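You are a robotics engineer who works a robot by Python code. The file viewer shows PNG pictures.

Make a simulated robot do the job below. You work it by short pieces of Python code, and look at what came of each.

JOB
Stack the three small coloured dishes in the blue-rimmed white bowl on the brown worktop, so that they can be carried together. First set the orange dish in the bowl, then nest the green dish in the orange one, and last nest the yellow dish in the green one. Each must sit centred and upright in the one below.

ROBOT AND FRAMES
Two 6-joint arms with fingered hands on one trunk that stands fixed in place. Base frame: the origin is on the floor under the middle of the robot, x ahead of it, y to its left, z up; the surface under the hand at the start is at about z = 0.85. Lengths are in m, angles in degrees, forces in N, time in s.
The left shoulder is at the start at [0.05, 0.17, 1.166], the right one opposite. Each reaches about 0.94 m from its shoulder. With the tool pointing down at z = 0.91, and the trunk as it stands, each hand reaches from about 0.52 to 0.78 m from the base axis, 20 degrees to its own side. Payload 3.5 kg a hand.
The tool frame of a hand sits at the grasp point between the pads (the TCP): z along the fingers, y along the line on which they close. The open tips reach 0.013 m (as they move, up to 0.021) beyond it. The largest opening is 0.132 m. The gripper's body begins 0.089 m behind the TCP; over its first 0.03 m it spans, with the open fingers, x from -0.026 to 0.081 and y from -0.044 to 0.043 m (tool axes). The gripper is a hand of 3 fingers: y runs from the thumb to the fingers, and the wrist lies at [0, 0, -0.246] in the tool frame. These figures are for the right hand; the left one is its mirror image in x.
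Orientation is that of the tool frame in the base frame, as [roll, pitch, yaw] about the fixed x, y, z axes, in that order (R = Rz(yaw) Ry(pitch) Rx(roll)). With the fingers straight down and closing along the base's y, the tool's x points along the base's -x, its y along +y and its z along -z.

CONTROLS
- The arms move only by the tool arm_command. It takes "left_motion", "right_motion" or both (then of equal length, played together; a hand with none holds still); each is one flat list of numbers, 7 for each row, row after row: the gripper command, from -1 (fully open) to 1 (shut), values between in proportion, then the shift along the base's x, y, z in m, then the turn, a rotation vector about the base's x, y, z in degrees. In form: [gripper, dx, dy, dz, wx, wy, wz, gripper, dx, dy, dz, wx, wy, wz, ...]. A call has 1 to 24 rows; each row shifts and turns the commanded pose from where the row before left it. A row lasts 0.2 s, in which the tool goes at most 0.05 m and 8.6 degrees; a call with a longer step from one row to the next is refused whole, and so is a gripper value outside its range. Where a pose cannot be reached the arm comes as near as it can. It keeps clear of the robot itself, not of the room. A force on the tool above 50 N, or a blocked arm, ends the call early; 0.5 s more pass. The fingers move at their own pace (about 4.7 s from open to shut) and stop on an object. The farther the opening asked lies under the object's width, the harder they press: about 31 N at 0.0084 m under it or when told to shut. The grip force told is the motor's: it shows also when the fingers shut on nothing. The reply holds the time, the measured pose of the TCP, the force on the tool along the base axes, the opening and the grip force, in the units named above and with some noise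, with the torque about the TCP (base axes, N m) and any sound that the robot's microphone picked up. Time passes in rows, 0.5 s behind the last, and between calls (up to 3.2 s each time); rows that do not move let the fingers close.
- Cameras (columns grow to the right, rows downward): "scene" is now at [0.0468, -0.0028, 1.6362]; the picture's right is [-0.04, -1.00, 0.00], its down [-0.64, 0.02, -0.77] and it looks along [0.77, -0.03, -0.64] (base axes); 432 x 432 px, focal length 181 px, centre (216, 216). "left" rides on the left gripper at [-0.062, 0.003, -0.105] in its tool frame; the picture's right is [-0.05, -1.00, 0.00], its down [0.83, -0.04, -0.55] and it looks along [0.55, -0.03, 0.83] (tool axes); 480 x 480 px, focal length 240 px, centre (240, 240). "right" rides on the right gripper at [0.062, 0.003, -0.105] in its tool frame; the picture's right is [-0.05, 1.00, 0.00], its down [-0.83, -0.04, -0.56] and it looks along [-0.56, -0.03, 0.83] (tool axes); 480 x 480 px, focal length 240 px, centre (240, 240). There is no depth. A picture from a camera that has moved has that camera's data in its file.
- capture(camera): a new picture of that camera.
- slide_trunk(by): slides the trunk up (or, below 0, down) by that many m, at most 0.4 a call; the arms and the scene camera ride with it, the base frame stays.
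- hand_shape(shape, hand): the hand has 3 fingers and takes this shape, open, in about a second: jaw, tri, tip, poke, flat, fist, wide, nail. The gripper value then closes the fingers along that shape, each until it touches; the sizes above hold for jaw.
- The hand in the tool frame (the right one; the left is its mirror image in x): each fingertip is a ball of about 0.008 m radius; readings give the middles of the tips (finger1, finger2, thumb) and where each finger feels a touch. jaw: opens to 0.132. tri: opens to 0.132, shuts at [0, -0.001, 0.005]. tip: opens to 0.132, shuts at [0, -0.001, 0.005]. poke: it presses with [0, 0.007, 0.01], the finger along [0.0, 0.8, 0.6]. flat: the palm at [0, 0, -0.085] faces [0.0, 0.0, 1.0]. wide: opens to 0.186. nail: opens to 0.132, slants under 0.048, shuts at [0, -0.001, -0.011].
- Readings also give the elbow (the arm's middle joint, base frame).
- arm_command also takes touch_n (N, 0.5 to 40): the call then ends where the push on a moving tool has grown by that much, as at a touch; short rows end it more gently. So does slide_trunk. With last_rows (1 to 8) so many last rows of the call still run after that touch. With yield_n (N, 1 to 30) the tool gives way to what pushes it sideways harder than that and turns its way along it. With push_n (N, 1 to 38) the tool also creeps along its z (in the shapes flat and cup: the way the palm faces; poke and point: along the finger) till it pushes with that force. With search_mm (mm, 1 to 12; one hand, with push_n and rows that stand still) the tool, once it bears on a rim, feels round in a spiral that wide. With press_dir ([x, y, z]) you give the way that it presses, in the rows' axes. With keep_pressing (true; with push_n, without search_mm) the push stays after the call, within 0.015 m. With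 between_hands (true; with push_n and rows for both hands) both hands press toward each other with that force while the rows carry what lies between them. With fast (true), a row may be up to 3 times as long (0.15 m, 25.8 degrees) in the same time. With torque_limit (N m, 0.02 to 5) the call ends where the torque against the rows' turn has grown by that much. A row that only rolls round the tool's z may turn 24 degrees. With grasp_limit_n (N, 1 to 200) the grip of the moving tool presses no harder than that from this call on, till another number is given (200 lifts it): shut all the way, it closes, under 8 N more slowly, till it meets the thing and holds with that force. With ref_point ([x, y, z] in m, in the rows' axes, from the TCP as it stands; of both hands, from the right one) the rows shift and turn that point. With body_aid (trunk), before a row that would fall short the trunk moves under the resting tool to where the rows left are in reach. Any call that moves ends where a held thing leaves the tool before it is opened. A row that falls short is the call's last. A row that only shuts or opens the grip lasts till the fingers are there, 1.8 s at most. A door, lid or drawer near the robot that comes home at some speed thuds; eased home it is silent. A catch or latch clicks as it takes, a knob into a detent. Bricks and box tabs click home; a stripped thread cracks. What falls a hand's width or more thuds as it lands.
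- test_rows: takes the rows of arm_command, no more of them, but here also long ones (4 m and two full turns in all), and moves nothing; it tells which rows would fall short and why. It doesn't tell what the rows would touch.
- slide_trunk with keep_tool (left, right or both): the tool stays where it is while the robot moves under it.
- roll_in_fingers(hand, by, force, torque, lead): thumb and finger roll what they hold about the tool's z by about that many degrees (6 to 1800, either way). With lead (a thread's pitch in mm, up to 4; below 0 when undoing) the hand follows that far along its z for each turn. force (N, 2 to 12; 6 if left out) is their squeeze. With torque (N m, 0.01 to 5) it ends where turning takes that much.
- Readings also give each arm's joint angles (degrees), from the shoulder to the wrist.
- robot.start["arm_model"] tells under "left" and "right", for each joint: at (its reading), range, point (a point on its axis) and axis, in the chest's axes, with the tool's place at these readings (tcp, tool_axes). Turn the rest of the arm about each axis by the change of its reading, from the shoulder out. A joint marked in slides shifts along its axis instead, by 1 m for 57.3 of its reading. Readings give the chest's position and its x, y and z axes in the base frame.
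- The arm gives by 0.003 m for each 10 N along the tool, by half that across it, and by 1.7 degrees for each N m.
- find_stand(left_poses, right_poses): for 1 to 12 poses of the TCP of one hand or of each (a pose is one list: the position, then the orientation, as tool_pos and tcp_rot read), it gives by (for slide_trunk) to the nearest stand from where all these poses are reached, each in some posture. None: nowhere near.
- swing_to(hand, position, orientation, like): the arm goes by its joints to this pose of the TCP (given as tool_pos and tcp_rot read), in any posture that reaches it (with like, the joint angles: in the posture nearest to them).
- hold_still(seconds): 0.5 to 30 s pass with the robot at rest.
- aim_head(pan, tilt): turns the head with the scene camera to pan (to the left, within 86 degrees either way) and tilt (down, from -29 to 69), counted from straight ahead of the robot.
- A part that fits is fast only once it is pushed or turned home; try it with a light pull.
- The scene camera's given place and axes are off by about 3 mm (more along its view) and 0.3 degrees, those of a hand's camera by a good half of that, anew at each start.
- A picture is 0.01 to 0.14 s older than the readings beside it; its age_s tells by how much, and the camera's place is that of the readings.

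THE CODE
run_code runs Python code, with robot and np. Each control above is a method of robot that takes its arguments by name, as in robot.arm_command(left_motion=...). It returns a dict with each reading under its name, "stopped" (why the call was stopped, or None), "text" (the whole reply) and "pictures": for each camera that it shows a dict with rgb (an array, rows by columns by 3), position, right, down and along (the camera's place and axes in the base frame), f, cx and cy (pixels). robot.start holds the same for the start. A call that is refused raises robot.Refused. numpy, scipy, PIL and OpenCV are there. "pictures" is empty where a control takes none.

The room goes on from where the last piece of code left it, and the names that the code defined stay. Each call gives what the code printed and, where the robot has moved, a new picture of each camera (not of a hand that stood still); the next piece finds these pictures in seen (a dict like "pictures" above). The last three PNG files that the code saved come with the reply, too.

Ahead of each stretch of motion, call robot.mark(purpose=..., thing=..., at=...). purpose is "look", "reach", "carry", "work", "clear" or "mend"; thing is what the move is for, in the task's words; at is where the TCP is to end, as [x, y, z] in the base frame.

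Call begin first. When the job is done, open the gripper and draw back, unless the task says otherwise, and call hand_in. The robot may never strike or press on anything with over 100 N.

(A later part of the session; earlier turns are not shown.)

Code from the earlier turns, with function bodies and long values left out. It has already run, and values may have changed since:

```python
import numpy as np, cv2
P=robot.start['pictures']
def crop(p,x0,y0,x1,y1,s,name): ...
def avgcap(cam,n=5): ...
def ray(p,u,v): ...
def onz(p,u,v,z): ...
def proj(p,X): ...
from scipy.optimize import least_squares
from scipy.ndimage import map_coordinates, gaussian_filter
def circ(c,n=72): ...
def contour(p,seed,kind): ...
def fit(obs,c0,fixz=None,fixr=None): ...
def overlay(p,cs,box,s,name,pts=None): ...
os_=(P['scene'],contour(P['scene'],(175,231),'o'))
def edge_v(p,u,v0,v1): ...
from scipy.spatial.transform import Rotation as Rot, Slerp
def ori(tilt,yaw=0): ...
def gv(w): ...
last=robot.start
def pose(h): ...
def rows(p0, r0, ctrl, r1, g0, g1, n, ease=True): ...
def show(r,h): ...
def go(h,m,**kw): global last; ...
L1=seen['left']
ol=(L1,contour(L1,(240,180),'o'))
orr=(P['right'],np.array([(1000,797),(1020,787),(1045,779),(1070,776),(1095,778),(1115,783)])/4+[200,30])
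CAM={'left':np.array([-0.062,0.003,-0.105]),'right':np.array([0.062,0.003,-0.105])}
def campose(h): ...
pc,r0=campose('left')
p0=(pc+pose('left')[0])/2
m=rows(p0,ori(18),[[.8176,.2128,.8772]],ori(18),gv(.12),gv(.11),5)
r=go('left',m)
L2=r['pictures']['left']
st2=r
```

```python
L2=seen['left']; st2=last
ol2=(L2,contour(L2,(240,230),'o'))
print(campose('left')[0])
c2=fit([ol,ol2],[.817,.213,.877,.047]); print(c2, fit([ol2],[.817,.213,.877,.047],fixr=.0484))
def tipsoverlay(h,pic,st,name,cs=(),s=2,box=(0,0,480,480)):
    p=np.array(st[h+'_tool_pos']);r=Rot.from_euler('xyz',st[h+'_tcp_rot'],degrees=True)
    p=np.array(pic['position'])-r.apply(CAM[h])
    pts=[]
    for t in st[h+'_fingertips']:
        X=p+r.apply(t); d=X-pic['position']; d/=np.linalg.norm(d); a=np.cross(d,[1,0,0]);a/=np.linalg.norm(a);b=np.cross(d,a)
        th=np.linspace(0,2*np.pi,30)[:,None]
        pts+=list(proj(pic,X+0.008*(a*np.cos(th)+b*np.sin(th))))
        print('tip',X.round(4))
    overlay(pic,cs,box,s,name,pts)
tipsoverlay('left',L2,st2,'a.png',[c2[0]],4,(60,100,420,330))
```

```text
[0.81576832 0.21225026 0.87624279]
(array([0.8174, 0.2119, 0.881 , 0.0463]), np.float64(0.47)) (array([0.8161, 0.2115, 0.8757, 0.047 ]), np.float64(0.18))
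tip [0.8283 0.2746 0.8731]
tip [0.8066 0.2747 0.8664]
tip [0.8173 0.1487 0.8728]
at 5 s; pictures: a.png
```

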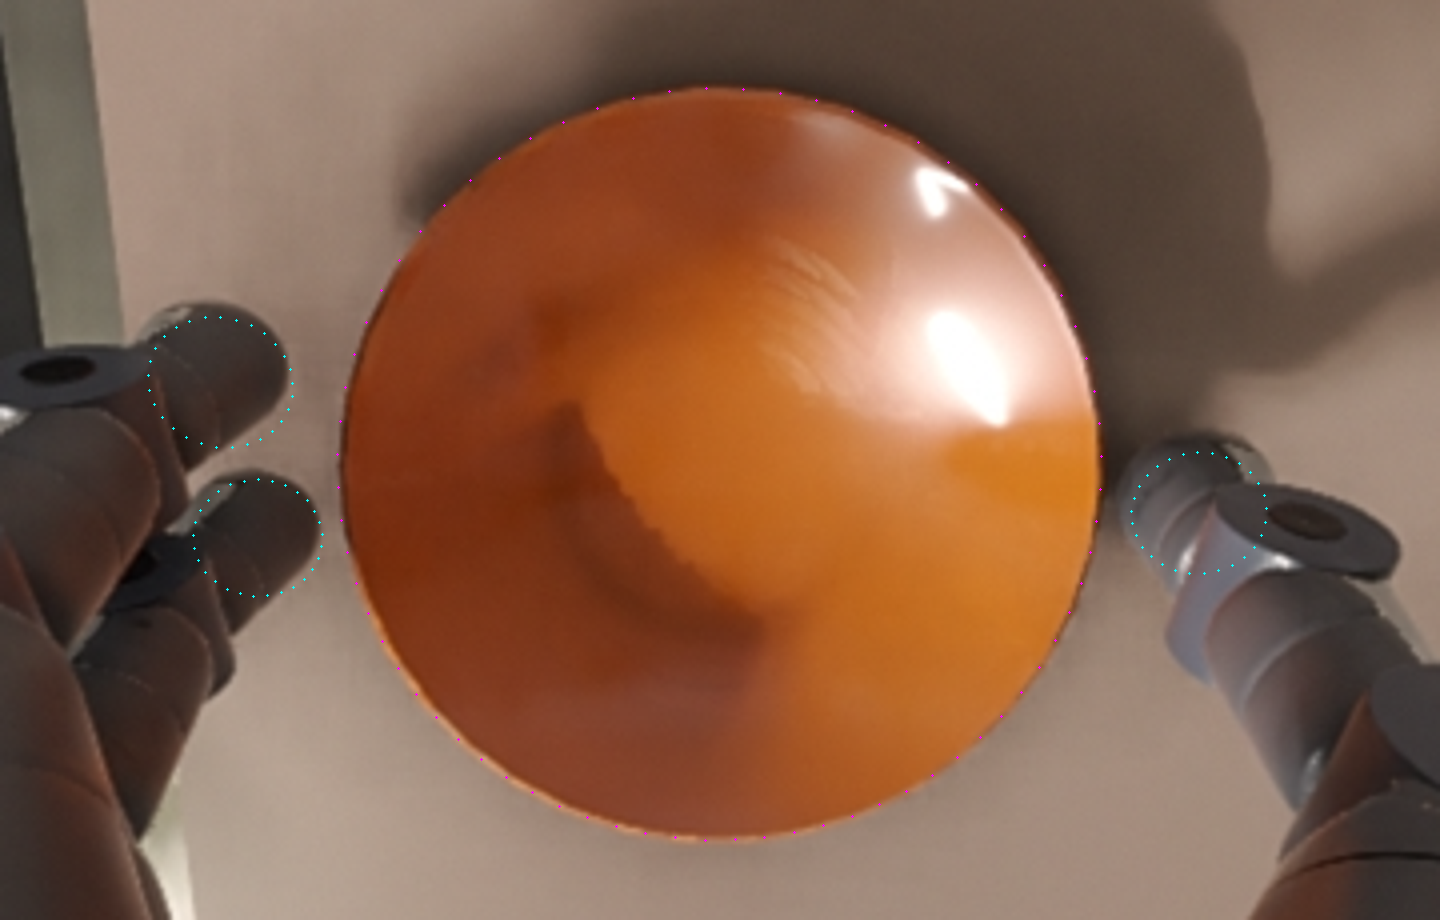

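```python
robot.mark(purpose='reach',thing='orange dish',at=[.8176,.2128,.877])
r=go('left',[gv(.08),0,0,0,0,0,0],grasp_limit_n=8)
print(r['text'])
```

```text
stopped: None t 6.2
  left_tool_pos [0.8166, 0.2124, 0.8794]
  left_tcp_rot [-179.8, 18.1, 180.0]
  left_ft_force [-0.6, 0.0, 0.5]
  left_mean force [0.04, -0.05, 0.1]
  left_torque [0.01, -0.01, -0.02]
  left_width 0.0824
  left_gripper_force 7.7
  left_shape jaw
  left_fingertips [[-0.0113, 0.0478, 0.0052], [0.0118, 0.047, 0.0046], [0.0001, -0.0536, 0.0051]]
  left_touch [[-0.0113, 0.0434, 0.0045], [0.0103, 0.0457, -0.0029], [-0.0013, -0.0479, 0.0012]]
  left_joint angles [3.6, 85.8, 0.0, 15.6, 1.5, -67.8, 86.0]
  left_elbow [0.6412, 0.2081, 1.1215]
  chest position [0.002, 0.0004, 1.1646]
time: 6.2
left_tool_pos: [0.8166, 0.2124, 0.8794]
left_tcp_rot: [-179.8, 18.1, 180.0]
left_ft_force: [-0.6, 0.0, 0.5]
left_mean force: [0.04, -0.05, 0.1]
left_torque: [0.01, -0.01, -0.02]
left_width: 0.0824
left_gripper_force: 7.7
left_shape: jaw
left_fingertips: [[-0.0113, 0.0478, 0.0052], [0.0118, 0.047, 0.0046], [0.0001, -0.0536, 0.0051]]
left_touch: [[-0.0113, 0.0434, 0.0045], [0.0103, 0.0457, -0.0029], [-0.0013, -0.0479, 0.0012]]
left_joint angles: [3.6, 85.8, 0.0, 15.6, 1.5, -67.8, 86.0]
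left_elbow: [0.6412, 0.2081, 1.1215]
right_tool_pos: [0.6016, -0.1708, 1.1307]
right_tcp_rot: [-180.0, -0.2, 180.0]
right_ft_force: [0.4, -0.4, 0.3]
right_mean force: [0.17, 0.0, 0.0]
right_torque: [-0.01, 0.04, 0.01]
right_width: 0.1319
right_gripper_force: 0.0
right_shape: jaw
right_fingertips: [[0.0111, 0.0741, 0.0045], [-0.0117, 0.0735, 0.0053], [0.0005, -0.0748, 0.004]]
right_joint angles: [0.2, 111.1, 0.0, 9.8, 0.0, -111.1, -90.2]
right_elbow: [0.5071, -0.1739, 1.3411]
left joints allow a turn about the tool's z of: [250.0, -80.0]
trunk travel left (down, up): [-0.651, 0.059]
chest position: [0.002, 0.0004, 1.1646]
chest axes: [[1.0, 0.0, -0.0013], [0.0, 1.0, -0.0001], [0.0013, 0.0001, 1.0]]
head pan, tilt: [-2.1, 39.9]
at 6 s; pictures: scene, left
```

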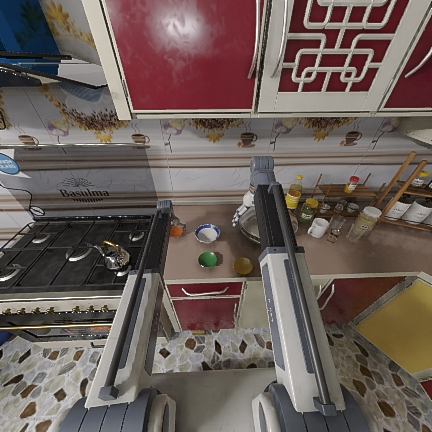

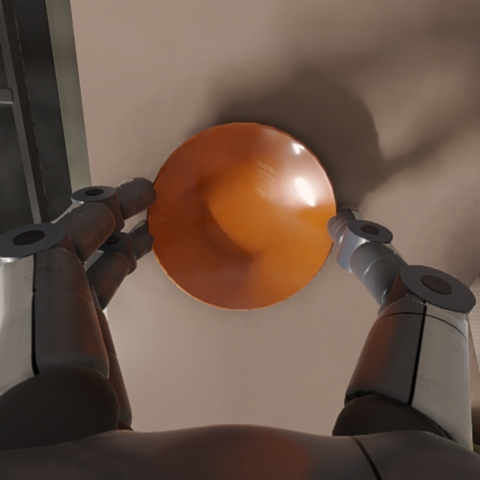

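```python
L3=seen['left']; st3=last
tipsoverlay('left',L3,st3,'a.png',[],4,(60,100,420,330))
def fit3d(p,pts,c0,r):
    o=np.array(p['position'])
    d=np.array(p['along'])+((pts[:,0:1]-p['cx'])/p['f'])*np.array(p['right'])+((pts[:,1:2]-p['cy'])/p['f'])*np.array(p['down'])
    def res(c):
        n=np.array([c[3],c[4],1.]); n/=np.linalg.norm(n)
        X=o+d*(((c[:3]-o)@n)/(d@n))[:,None]
        return (np.linalg.norm(X-c[:3],axis=1)-r)*1000
    s=least_squares(res,[*c0,0,0],loss='cauchy',f_scale=0.3,x_scale=[.001,.001,.001,.02,.02])
    return s.x[:3].round(4),np.degrees(np.arctan(s.x[3:])).round(1),np.median(abs(s.fun)).round(2)
ol3=(L3,contour(L3,(240,230),'o'))
def intool(h,pic,c):
    r=pose(h)[1]; return r.inv().apply(np.array(c[:3])-pic['position'])+CAM[h]
for o in (ol2,ol3):
    c=fit([o],[.817,.213,.877,.047],fixr=.048)[0]; print(c,intool('left',o[0],c).round(4))
```

```text
tip [0.8286 0.2603 0.8748]
tip [0.8064 0.2595 0.8682]
tip [0.8176 0.1589 0.8716]
[0.8164 0.2115 0.8767 0.047 ] [-0.0004 -0.0009 -0.0005]
[0.8162 0.2106 0.8764 0.047 ] [-0.     -0.0019 -0.    ]
at 6 s; pictures: a.png
```

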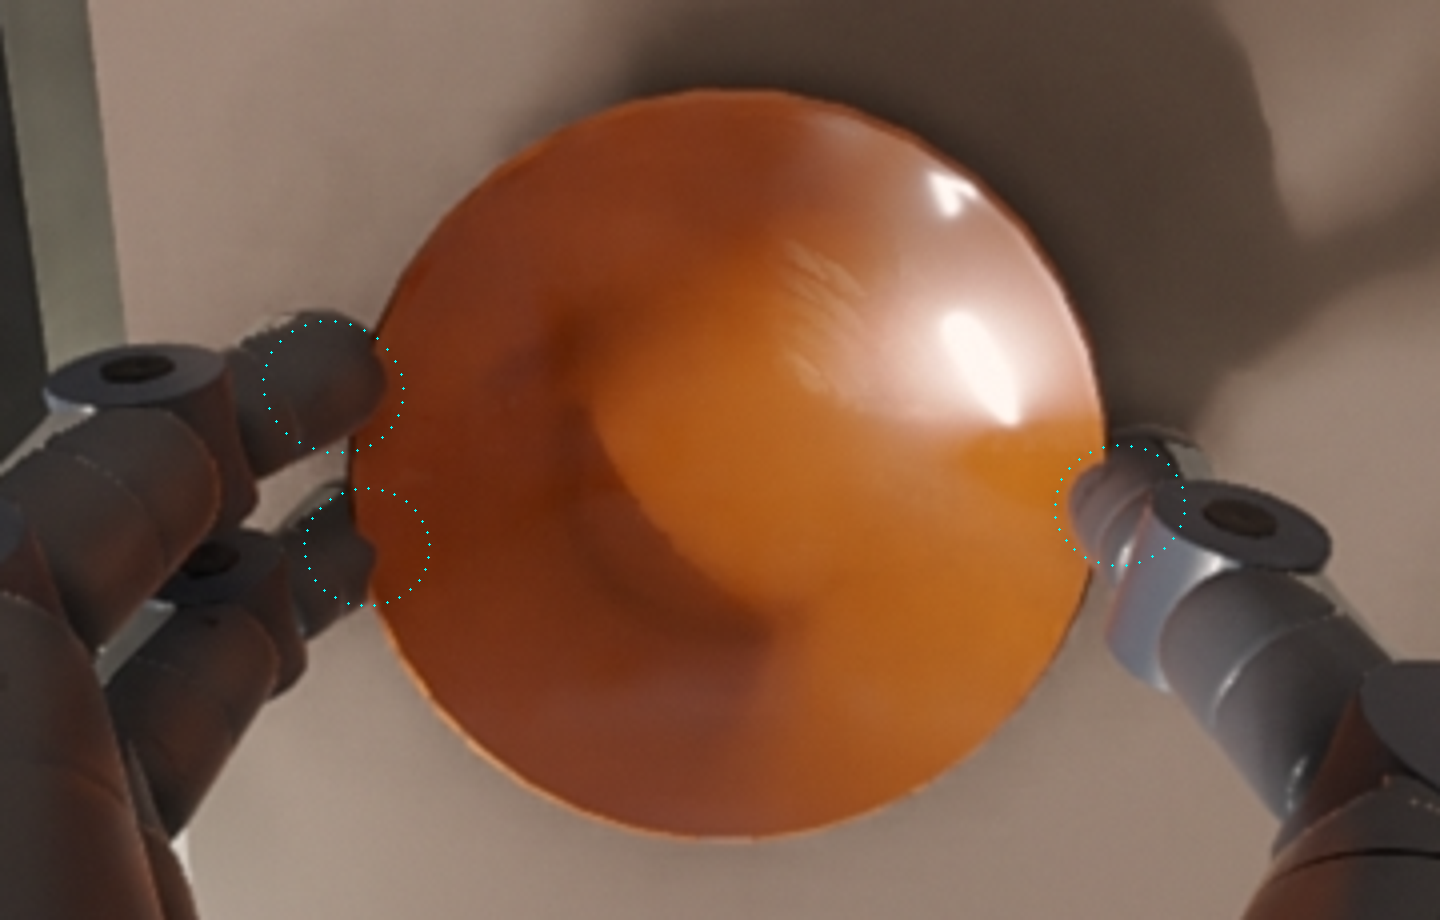

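```python
robot.mark(purpose='carry',thing='orange dish',at=[.7725,.023,.902])
p0=np.array([.8168,.2124,.878])
m=rows(p0,ori(18),[[.814,.212,.97],[.778,.05,.98],[.7725,.023,.935]],ori(18),gv(.08),gv(.08),13)
m+=[gv(.08),0,0,0,0,0,0]*0
print(robot.test_rows(left_motion=m)['text'])
r=go('left',m)
```

```text
every row is in reach
left fingertips at the last pose, as now bent (base frame): [[0.786, 0.072, 0.935], [0.763, 0.071, 0.927], [0.774, -0.03, 0.931]]
stopped: None t 9.2
  left_tool_pos [0.773, 0.022, 0.9365]
  left_tcp_rot [-179.8, 18.1, 180.0]
  left_ft_force [-0.2, -0.6, -0.6]
  left_torque [0.02, -0.03, 0.0]
  left_width 0.0822
  left_gripper_force 8.2
  left_shape jaw
  left_fingertips [[-0.0113, 0.0478, 0.0052], [0.0118, 0.047, 0.0046], [0.0007, -0.0537, 0.0038]]
  left_touch [[-0.0117, 0.0431, 0.0038], [0.0114, 0.0457, -0.0033], [-0.0018, -0.0481, 0.0019]]
  left_joint angles [-12.8, 90.6, 0.0, 13.9, -3.9, -72.9, 103.4]
  left_elbow [0.5998, 0.0426, 1.171]
  chest position [0.0019, 0.0001, 1.1646]
at 9 s; pictures: scene, left
```

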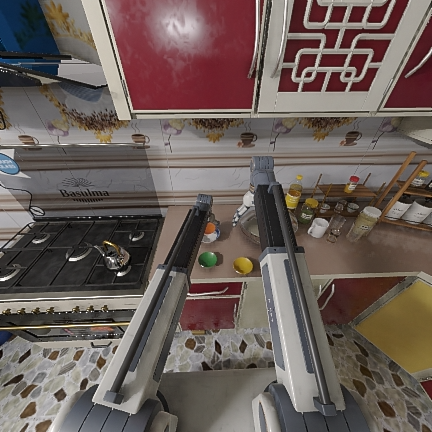

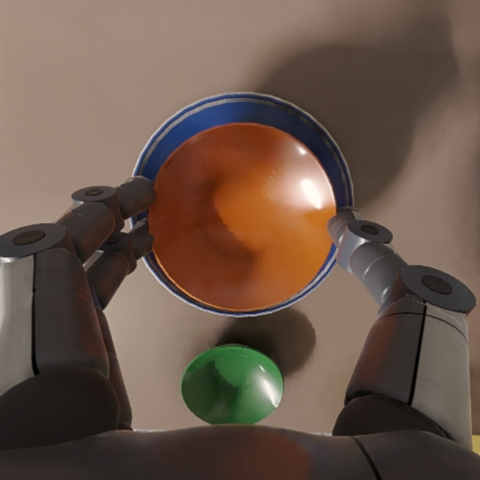

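```python
L4=seen['left']; st4=last
R4=robot.capture(camera='right')['pictures']['right']
def edgepts(p,c,w=0.004,n=120,angs=None):
    rgb=gaussian_filter(np.array(p['rgb'],float),(0.6,0.6,0)); out=[]
    for t in (np.linspace(0,2*np.pi,n,endpoint=False) if angs is None else np.radians(angs)):
        rr=c[3]+np.linspace(w,-w,41)
        uv=proj(p,np.stack([c[0]+rr*np.cos(t),c[1]+rr*np.sin(t),c[2]+0*rr],1))
        col=np.stack([map_coordinates(rgb[...,k],[uv[:,1]-.5,uv[:,0]-.5],order=1) for k in range(3)],1)
        s=(col[:,0]-col[:,2])/(col.sum(1)+20)   # worktop is reddish, rim is neutral/blue
        if s[0]<0.03: continue
        i=np.where(s<s[:4].mean()*0.4)[0]
        if len(i): out.append(uv[i[0]])
    return np.array(out)
bp=edgepts(L4,[.7725,.021,.901,.0724],.006)
cb=fit([(L4,bp)],[.7725,.021,.901,.0724],fixr=.0724); print('bowl',cb, fit([(L4,bp)],[.7725,.021,.901,.0724],fixz=.901))
ol4=(L4,contour(L4,(240,230),'o'))
co=fit([ol4],[.7725,.021,.935,.048],fixr=.048)[0]; print('dish',co,intool('left',L4,co).round(4))
print(campose('left')[0])
overlay(L4,[],(110,70,380,340),4,'a.png',bp)
crop(R4,290,170,450,330,6,'b.png')
```

```text
bowl (array([0.7728, 0.0214, 0.9015, 0.0724]), np.float64(0.17)) (array([0.7727, 0.0214, 0.901 , 0.0726]), np.float64(0.17))
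dish [0.7747 0.0223 0.9352 0.048 ] [ 0.0004 -0.0015  0.0001]
[0.7750856  0.0238335  0.93544447]
at 9 s; pictures: a.png, b.png
```

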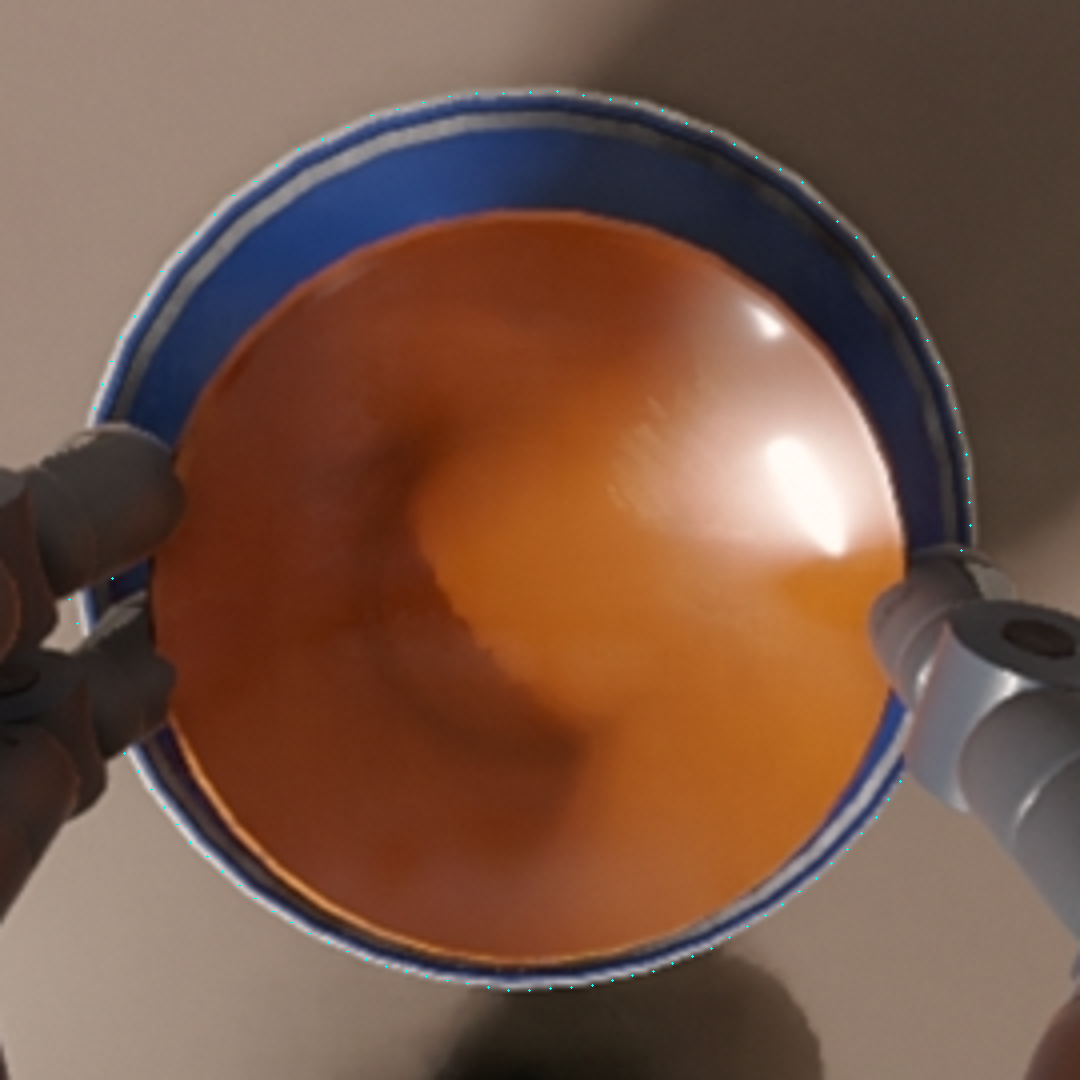

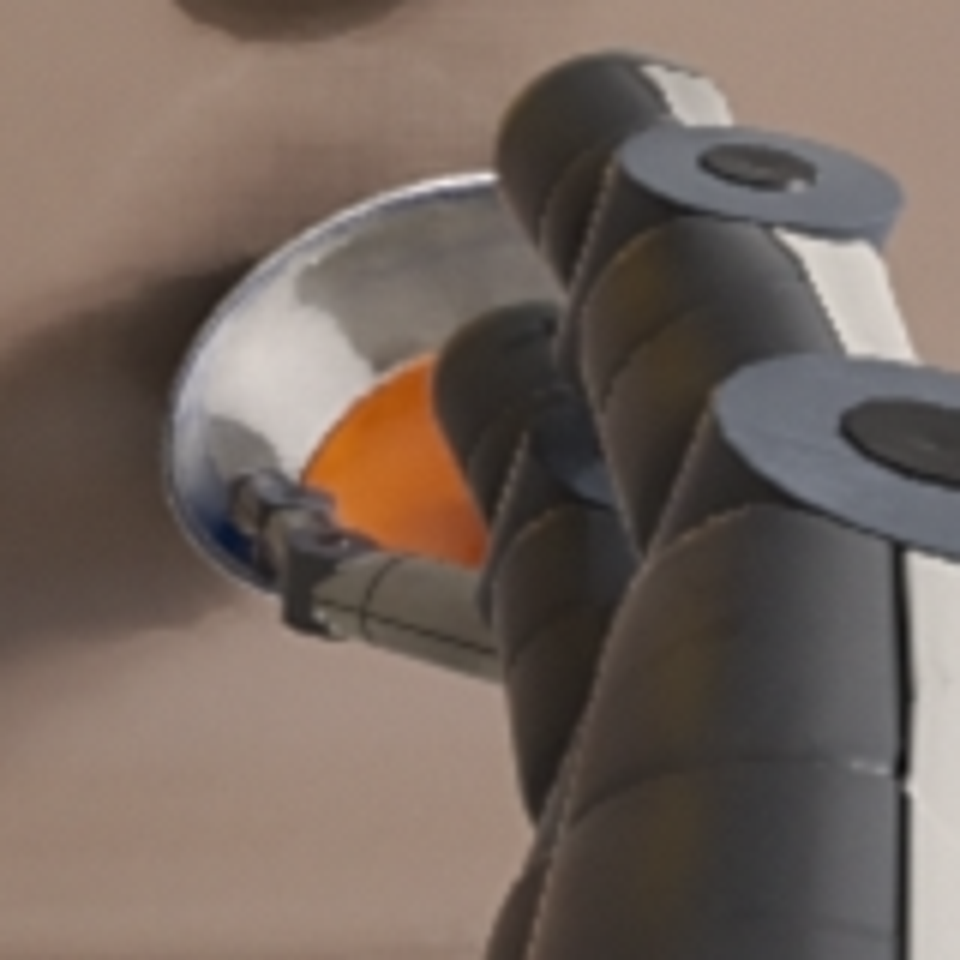

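```python
robot.mark(purpose='carry',thing='orange dish',at=[.771,.022,.902])
p0=np.array([.7725,.023,.935]); p1=p0+[-.0018,-.0007,-.0335]
m=rows(p0,ori(18),[p1],ori(18),gv(.08),gv(.08),7)
r=go('left',m,touch_n=2.5)
L5=robot.capture(camera='left')['pictures']['left']
bp=edgepts(L5,[.7725,.021,.901,.0724],.006)
cb=fit([(L5,bp)],[.7725,.021,.901,.0724],fixr=.0724); print('bowl',cb)
o5=(L5,contour(L5,(240,230),'o'))
co=fit([o5],[.7725,.021,.905,.048],fixr=.048)[0]; print('dish',co,intool('left',L5,co).round(4))
overlay(L5,[],(70,50,410,380),3,'a.png',bp)
crop(robot.capture(camera='right')['pictures']['right'],290,170,450,330,6,'b.png')
```

```text
stopped: stopped in row 7 (left hand): the force on the tool changed by as much as was asked; the commanded pose now lies on the row's line, as far along as the tool got t 11.5
  left_tool_pos [0.7719, 0.0229, 0.9032]
  left_tcp_rot [-179.8, 17.9, 180.0]
  left_ft_force [-0.4, -0.4, 0.1]
  left_torque [-0.01, -0.04, -0.03]
  left_width 0.081
  left_gripper_force 6.4
  left_shape jaw
  left_fingertips [[-0.0113, 0.0478, 0.0052], [0.0118, 0.047, 0.0046], [-0.0008, -0.0551, 0.0042]]
  left_touch [[-0.0107, 0.0423, 0.0044], [0.0118, 0.0466, -0.0011], [-0.0008, -0.0507, 0.0018]]
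  left_joint angles [-12.8, 87.8, 0.0, 13.8, -4.0, -70.2, 103.6]
  left_elbow [0.5964, 0.0481, 1.1461]
  chest position [0.0018, 0.0001, 1.1646]
bowl (array([0.7711, 0.0204, 0.9027, 0.0724]), np.float64(0.16))
dish [0.7706 0.021  0.9043 0.048 ] [ 0.0008 -0.0016 -0.0005]
at 12 s; pictures: scene, left, a.png, b.png
```

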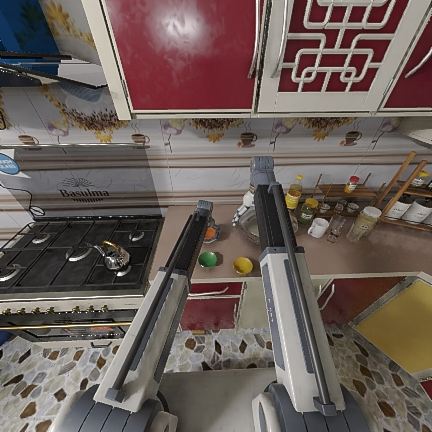

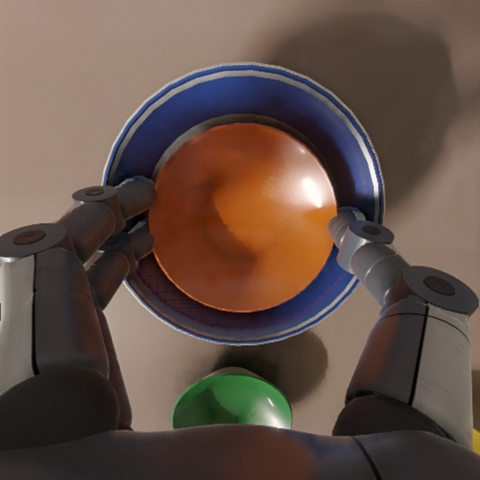

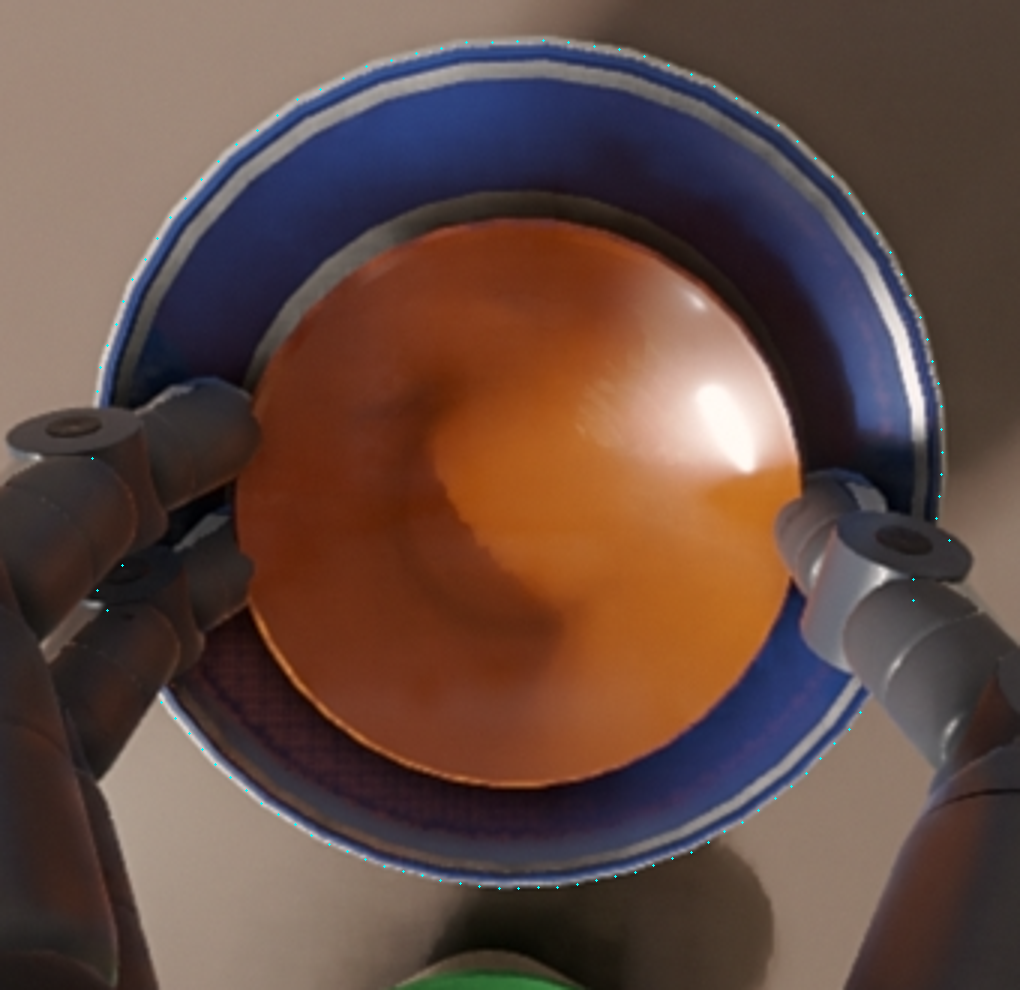

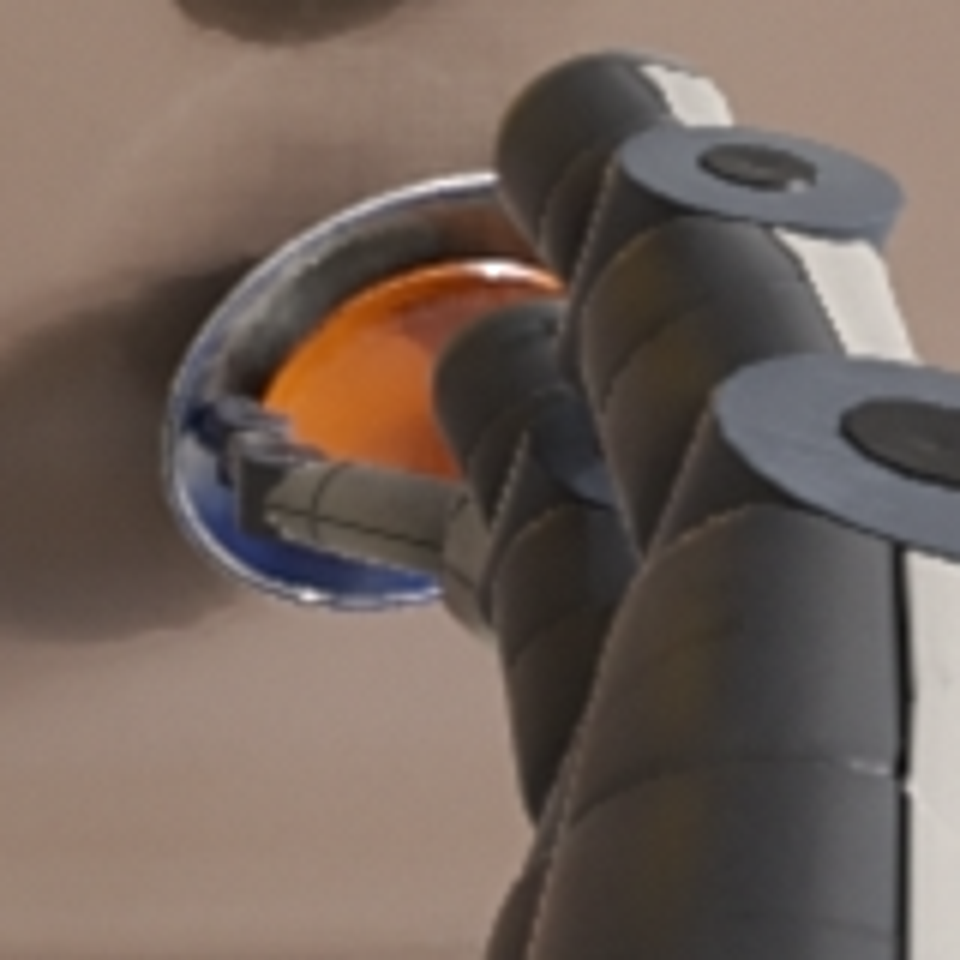

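```python
robot.mark(purpose='clear',thing='orange dish',at=[.765,.022,.945])
m=[gv(.09),0,0,0.0005,0,0,0, gv(.097),0,0,0.001,0,0,0, gv(.101),0,0,0.001,0,0,0, gv(.101),0,0,0.0015,0,0,0, gv(.101),0,0,0.003,0,0,0,
   gv(.105),0,0,0.007,0,0,0, gv(.11),-.002,0,0.013,0,0,0, gv(.114),-.005,0,0.015,0,0,0]
r=go('left',m); print(r['text'][:300])
L6=robot.capture(camera='left')['pictures']['left']; R6=robot.capture(camera='right')['pictures']['right']
crop(R6,290,170,450,330,6,'b.png')
crop(L6,110,50,380,320,4,'a.png')
```

```text
stopped: None t 14.6
  left_tool_pos [0.7634, 0.0236, 0.9465]
  left_tcp_rot [-179.8, 18.0, -180.0]
  left_ft_force [-0.6, -0.3, -0.2]
  left_torque [-0.07, 0.01, 0.06]
  left_width 0.1175
  left_gripper_force 0.0
  left_shape jaw
  left_fingertips [[-0.0117, 0.0647, 0.0048], [0.0124, 0.0671, 0.0043], [-0.0002, -0.0681, 0.0043]]
  left_joint angles [-12.8, 91.5, 0.0, 13.3, -3.9, -73.8, 103.3]
  left_elbow [0.5876, 0.0502, 1.1815]
  chest position [0.0018, 0.0001, 1.1646]
time: 14.6
left_tool_pos: [0.7634, 0.0236, 0.9465]
left_tcp_rot: [-179.8, 18.0, -180.0]
left_ft_force: [-0.6, -0.3, -0.2]
left_torque: [-0.07, 0.01, 0.06]
left_width: 0.1175
left_gripper_force: 0.0
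left_shape: jaw
left_fingertips: [[-0.0117, 0.0647, 0.0048], [0.0124, 0.0671, 0.0043], [-0.0002, -0.06
at 15 s; pictures: scene, left, b.png, a.png
```

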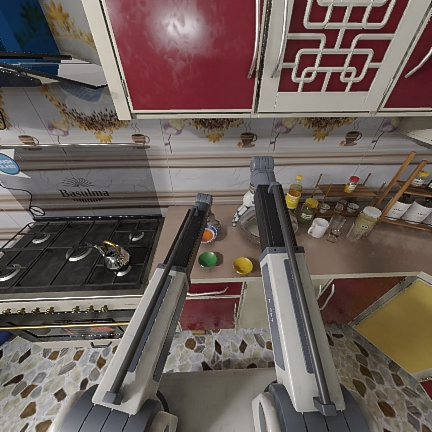

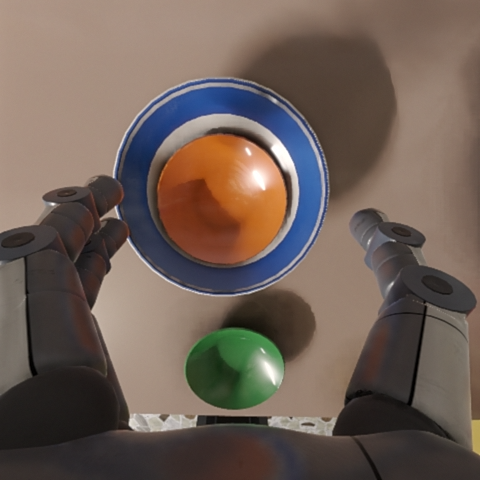

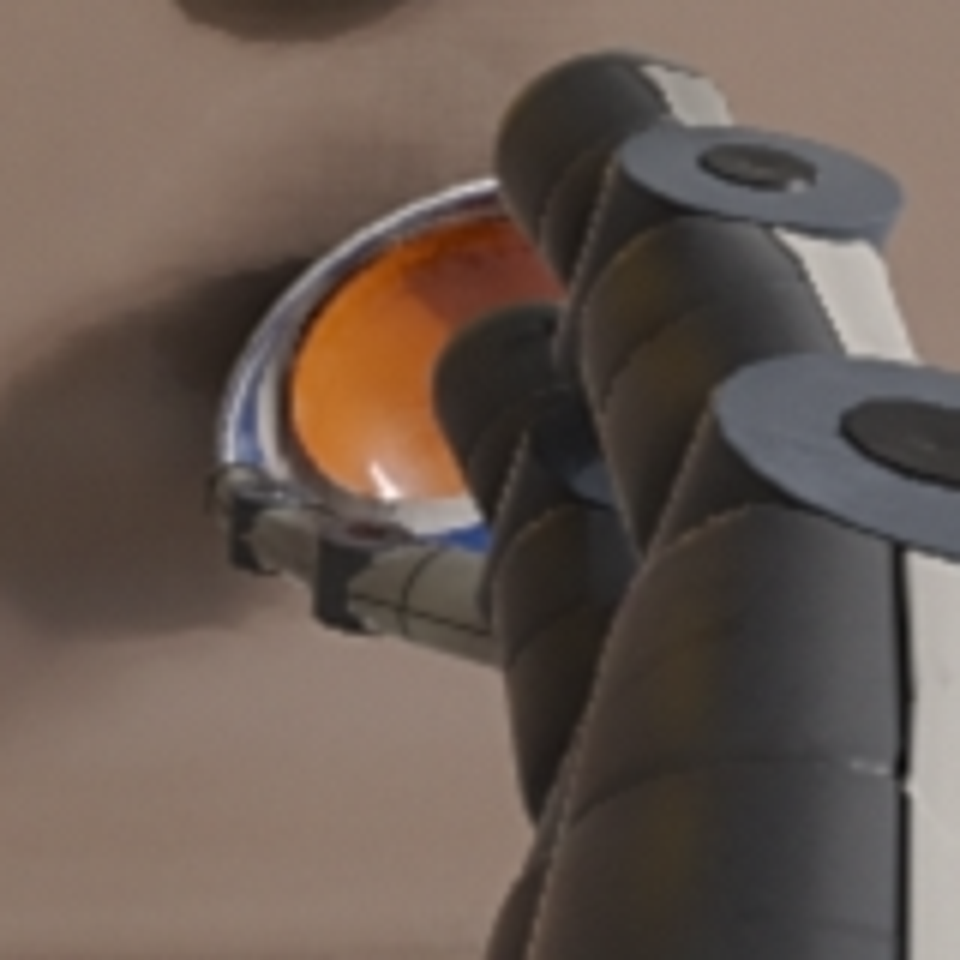

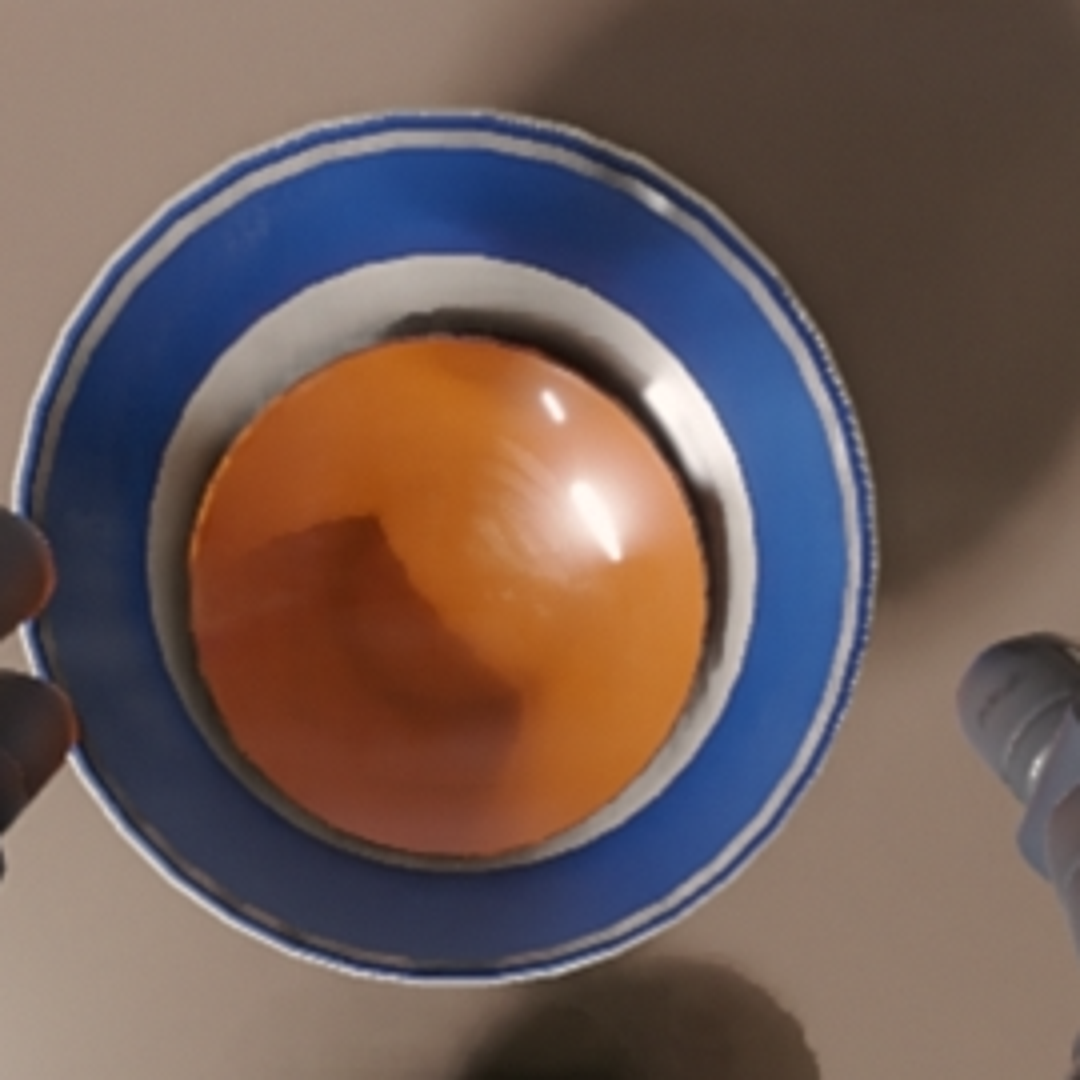

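```python
S6=seen['scene']
bp6=edgepts(L6,[.772,.035,.901,.0724],.007)
cb=fit([(L6,bp6)],[.7725,.035,.901,.0724],fixr=.0724); print('bowl',cb)
o6=(L6,contour(L6,(220,200),'o'))
print('dish flat fit',fit([o6],[.77,.035,.885,.048],fixr=.048))
def dirs(p,pts): return np.array(p['along'])+((pts[:,0:1]-p['cx'])/p['f'])*np.array(p['right'])+((pts[:,1:2]-p['cy'])/p['f'])*np.array(p['down'])
def fitm(obs,c0,r,n0=(0,0),fs=.4):
    D=[(np.array(p['position']),dirs(p,pts)) for p,pts in obs]
    def res(c):
        n=np.array([c[3],c[4],1.]); n/=np.linalg.norm(n); out=[]
        for o,d in D:
            X=o+d*(((c[:3]-o)@n)/(d@n))[:,None]
            out.append((np.linalg.norm(X-c[:3],axis=1)-r)*1000)
        return np.concatenate(out)
    s=least_squares(res,[*c0,*n0],loss='cauchy',f_scale=fs,x_scale=[.001,.001,.001,.02,.02])
    return s.x[:3].round(4),np.degrees(np.arctan(s.x[3:])).round(1),np.median(abs(s.fun)).round(2)
pr=contour(R6,(350,235),'o')
q=(pr-[290,170])*6
keep=((q[:,0]<425)|((q[:,1]<250)&(q[:,0]<500)))
pr=pr[keep]
print('L+R',fitm([(L6,o6[1][::6]),(R6,pr)],[.768,.035,.885],.048))
for n0 in [(0.15,0),(-.15,0),(0,.15),(0,-.15)]: print('L',fitm([o6],[.768,.035,.885],.048,n0))
brr=np.array([(480,178),(420,196),(360,230),(300,280),(255,335),(225,395),(217,450)])/6+[290,170]
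print('bowl L+R',fitm([(L6,bp6[::6]),(R6,brr)],[.772,.035,.901],.0724))
g6=(L6,contour(L6,(230,370),'g')); print('green',fit([g6],[.608,.02,.877,.048],fixr=.048))
overlay(R6,[],(310,185,400,275),10,'b.png',pr)
crop(S6,185,205,235,255,20,'c.png')
overlay(L6,[],(110,50,380,320),4,'a.png',np.r_[bp6,o6[1][::10]])
```

```text
bowl (array([0.7724, 0.0357, 0.9014, 0.0724]), np.float64(0.15))
dish flat fit (array([0.7679, 0.0363, 0.8838, 0.048 ]), np.float64(0.34))
L+R (array([0.7682, 0.0363, 0.8835]), array([2.3, 0.1]), np.float64(0.5))
L (array([0.7721, 0.0344, 0.8847]), array([18.6, -9. ]), np.float64(0.28))
L (array([0.7672, 0.0371, 0.8853]), array([-4.5,  3.8]), np.float64(0.26))
L (array([0.7672, 0.0371, 0.8853]), array([-4.5,  3.8]), np.float64(0.26))
L (array([0.7672, 0.0371, 0.8853]), array([-4.5,  3.8]), np.float64(0.26))
bowl L+R (array([0.772 , 0.0357, 0.9015]), array([-0.8,  0.1]), np.float64(0.18))
green (array([0.6086, 0.0199, 0.8779, 0.048 ]), np.float64(0.34))
at 15 s; pictures: b.png, c.png, a.png
```

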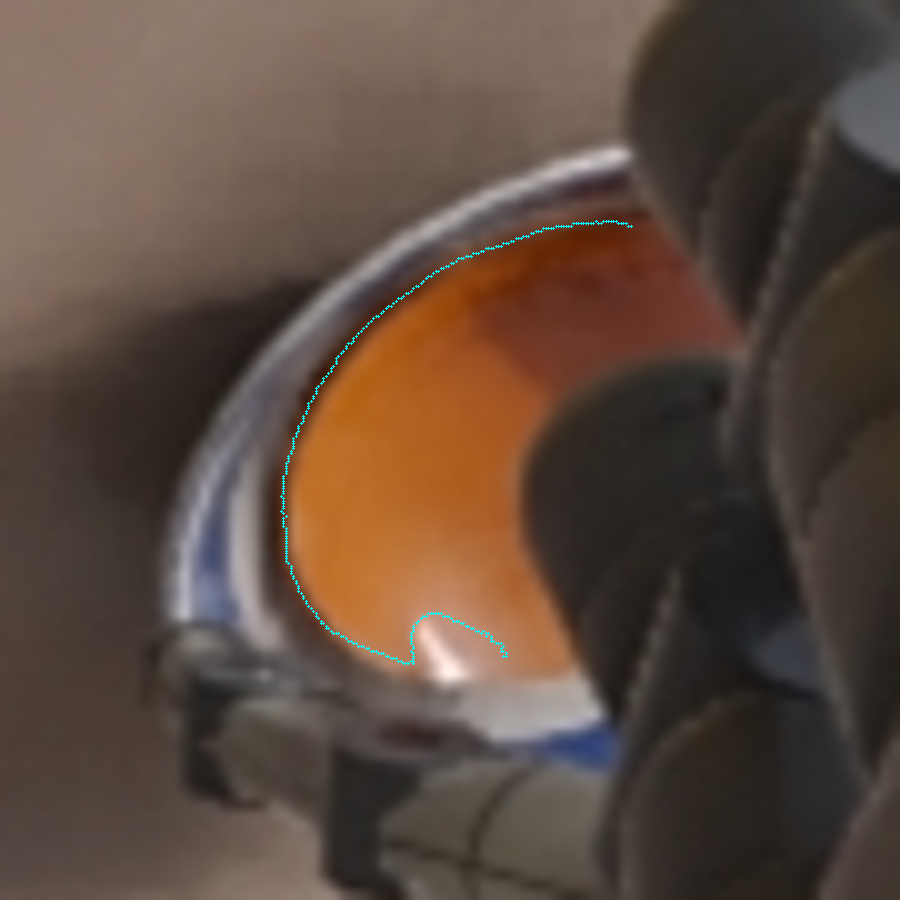

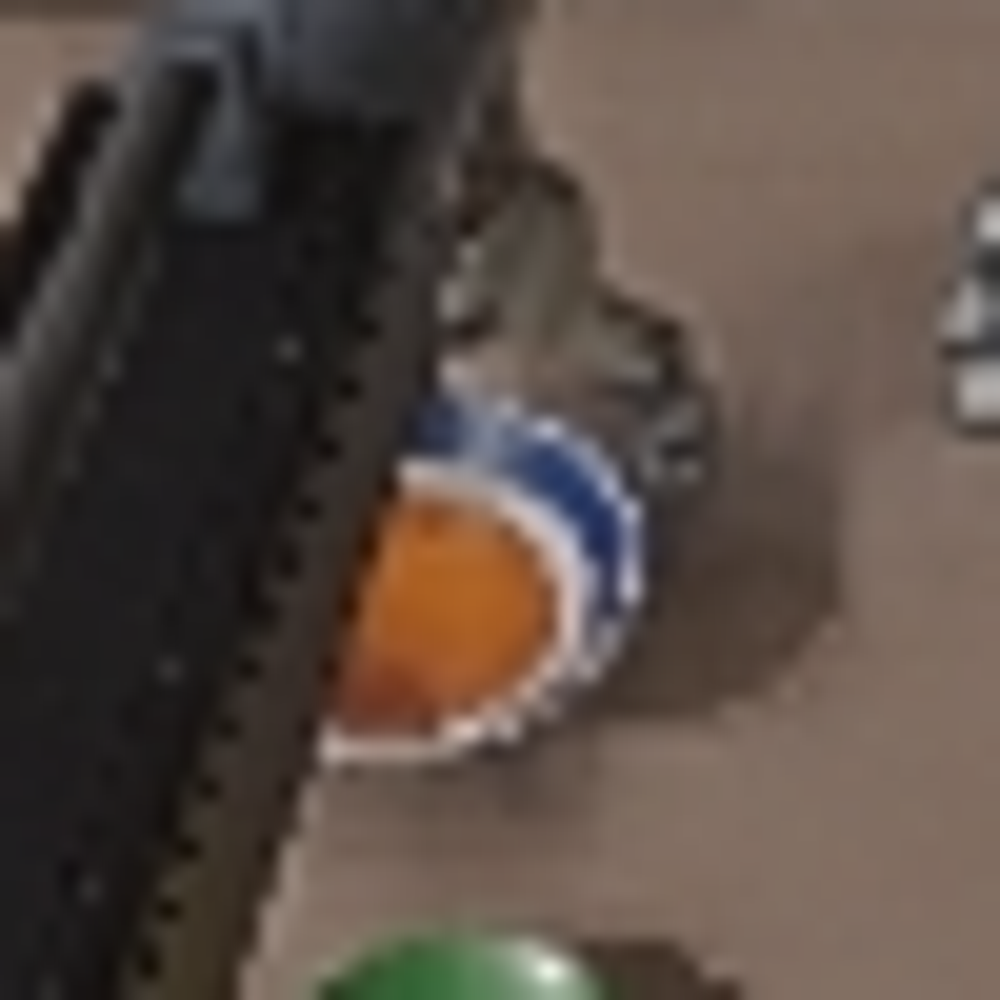

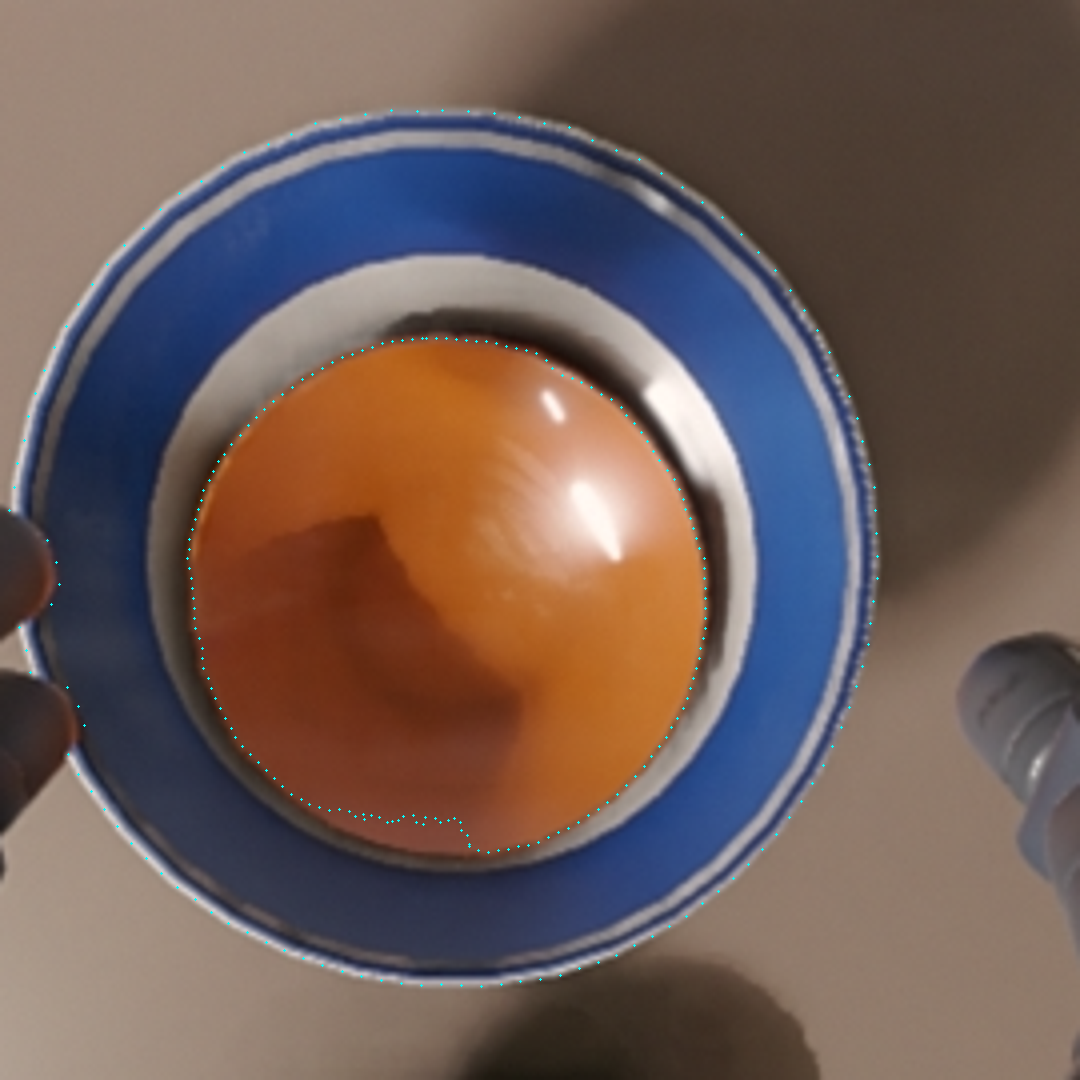

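```python
def circ3(c,nd,r,t):
    n=np.array([*np.tan(np.radians(nd)),1.]); n/=np.linalg.norm(n)
    a=np.cross([0,1,0],n);a/=np.linalg.norm(a);b=np.cross(n,a)
    r=np.atleast_1d(r);t=np.atleast_1d(t)
    return np.array(c)+(r*np.cos(t))[:,None]*a+(r*np.sin(t))[:,None]*b
def chroma(rgb,kind):
    R,G,B=[np.array(rgb,float)[...,k] for k in range(3)]
    return {'o':R-(G+B)/2,'g':G-(R+B)/2,'y':(R+G)/2-B}[kind]
def gedges(p,c,nd,r,kind,w=.004,angs=np.arange(0,360,4),thr=0):
    im=gaussian_filter(chroma(p['rgb'],kind),0.5); out=[]
    for t in np.radians(angs):
        rr=r+np.linspace(-w,w,61); uv=proj(p,circ3(c,nd,rr,t+0*rr))
        s=map_coordinates(im,[uv[:,1]-.5,uv[:,0]-.5],order=3)
        g=-np.gradient(s); i=np.argmax(g)
        if 3<i<57 and s[0]-s[-1]>thr: out.append(uv[i])
    return np.array(out)
eL=gedges(L6,[.768,.0363,.884],[0,0],.048,'o')
eR=gedges(R6,[.768,.0363,.884],[2,0],.048,'o',w=.006,angs=np.r_[180:300:3,335:375:3])
for r_ in (.0475,.048): print(fitm([(L6,eL),(R6,eR)],[.768,.035,.885],r_))
for n0 in [(0.15,0),(-.15,0)]: print('L',fitm([(L6,eL)],[.768,.035,.885],.048,n0))
e1=gedges(L1,[.8181,.2128,.877],[0,0],.048,'o')
for n0 in [(0.15,0),(-.15,0)]: print('ref',fitm([(L1,e1)],[.818,.213,.877],.048,n0))
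overlay(R6,[[.768,.0363,.884,.048]],(310,185,400,275),10,'b.png',eR)
overlay(S6,[[.768,.0363,.884,.048],[.7724,.0357,.9014,.0724]],(185,205,235,255),20,'c.png')
overlay(L6,[],(110,50,380,320),4,'a.png',eL)
```

```text
(array([0.7678, 0.0359, 0.8864]), array([-0.4, -1.4]), np.float64(0.17))
(array([0.7679, 0.0364, 0.8849]), array([0.5, 0.4]), np.float64(0.17))
L (array([0.7676, 0.0367, 0.8853]), array([-1.1,  1.4]), np.float64(0.14))
L (array([0.7676, 0.0367, 0.8853]), array([-1.1,  1.4]), np.float64(0.14))
ref (array([0.8194, 0.2145, 0.8786]), array([5.9, 7.3]), np.float64(0.1))
ref (array([0.8178, 0.2118, 0.8788]), array([-1.8, -4.9]), np.float64(0.09))
at 15 s; pictures: b.png, c.png, a.png
```

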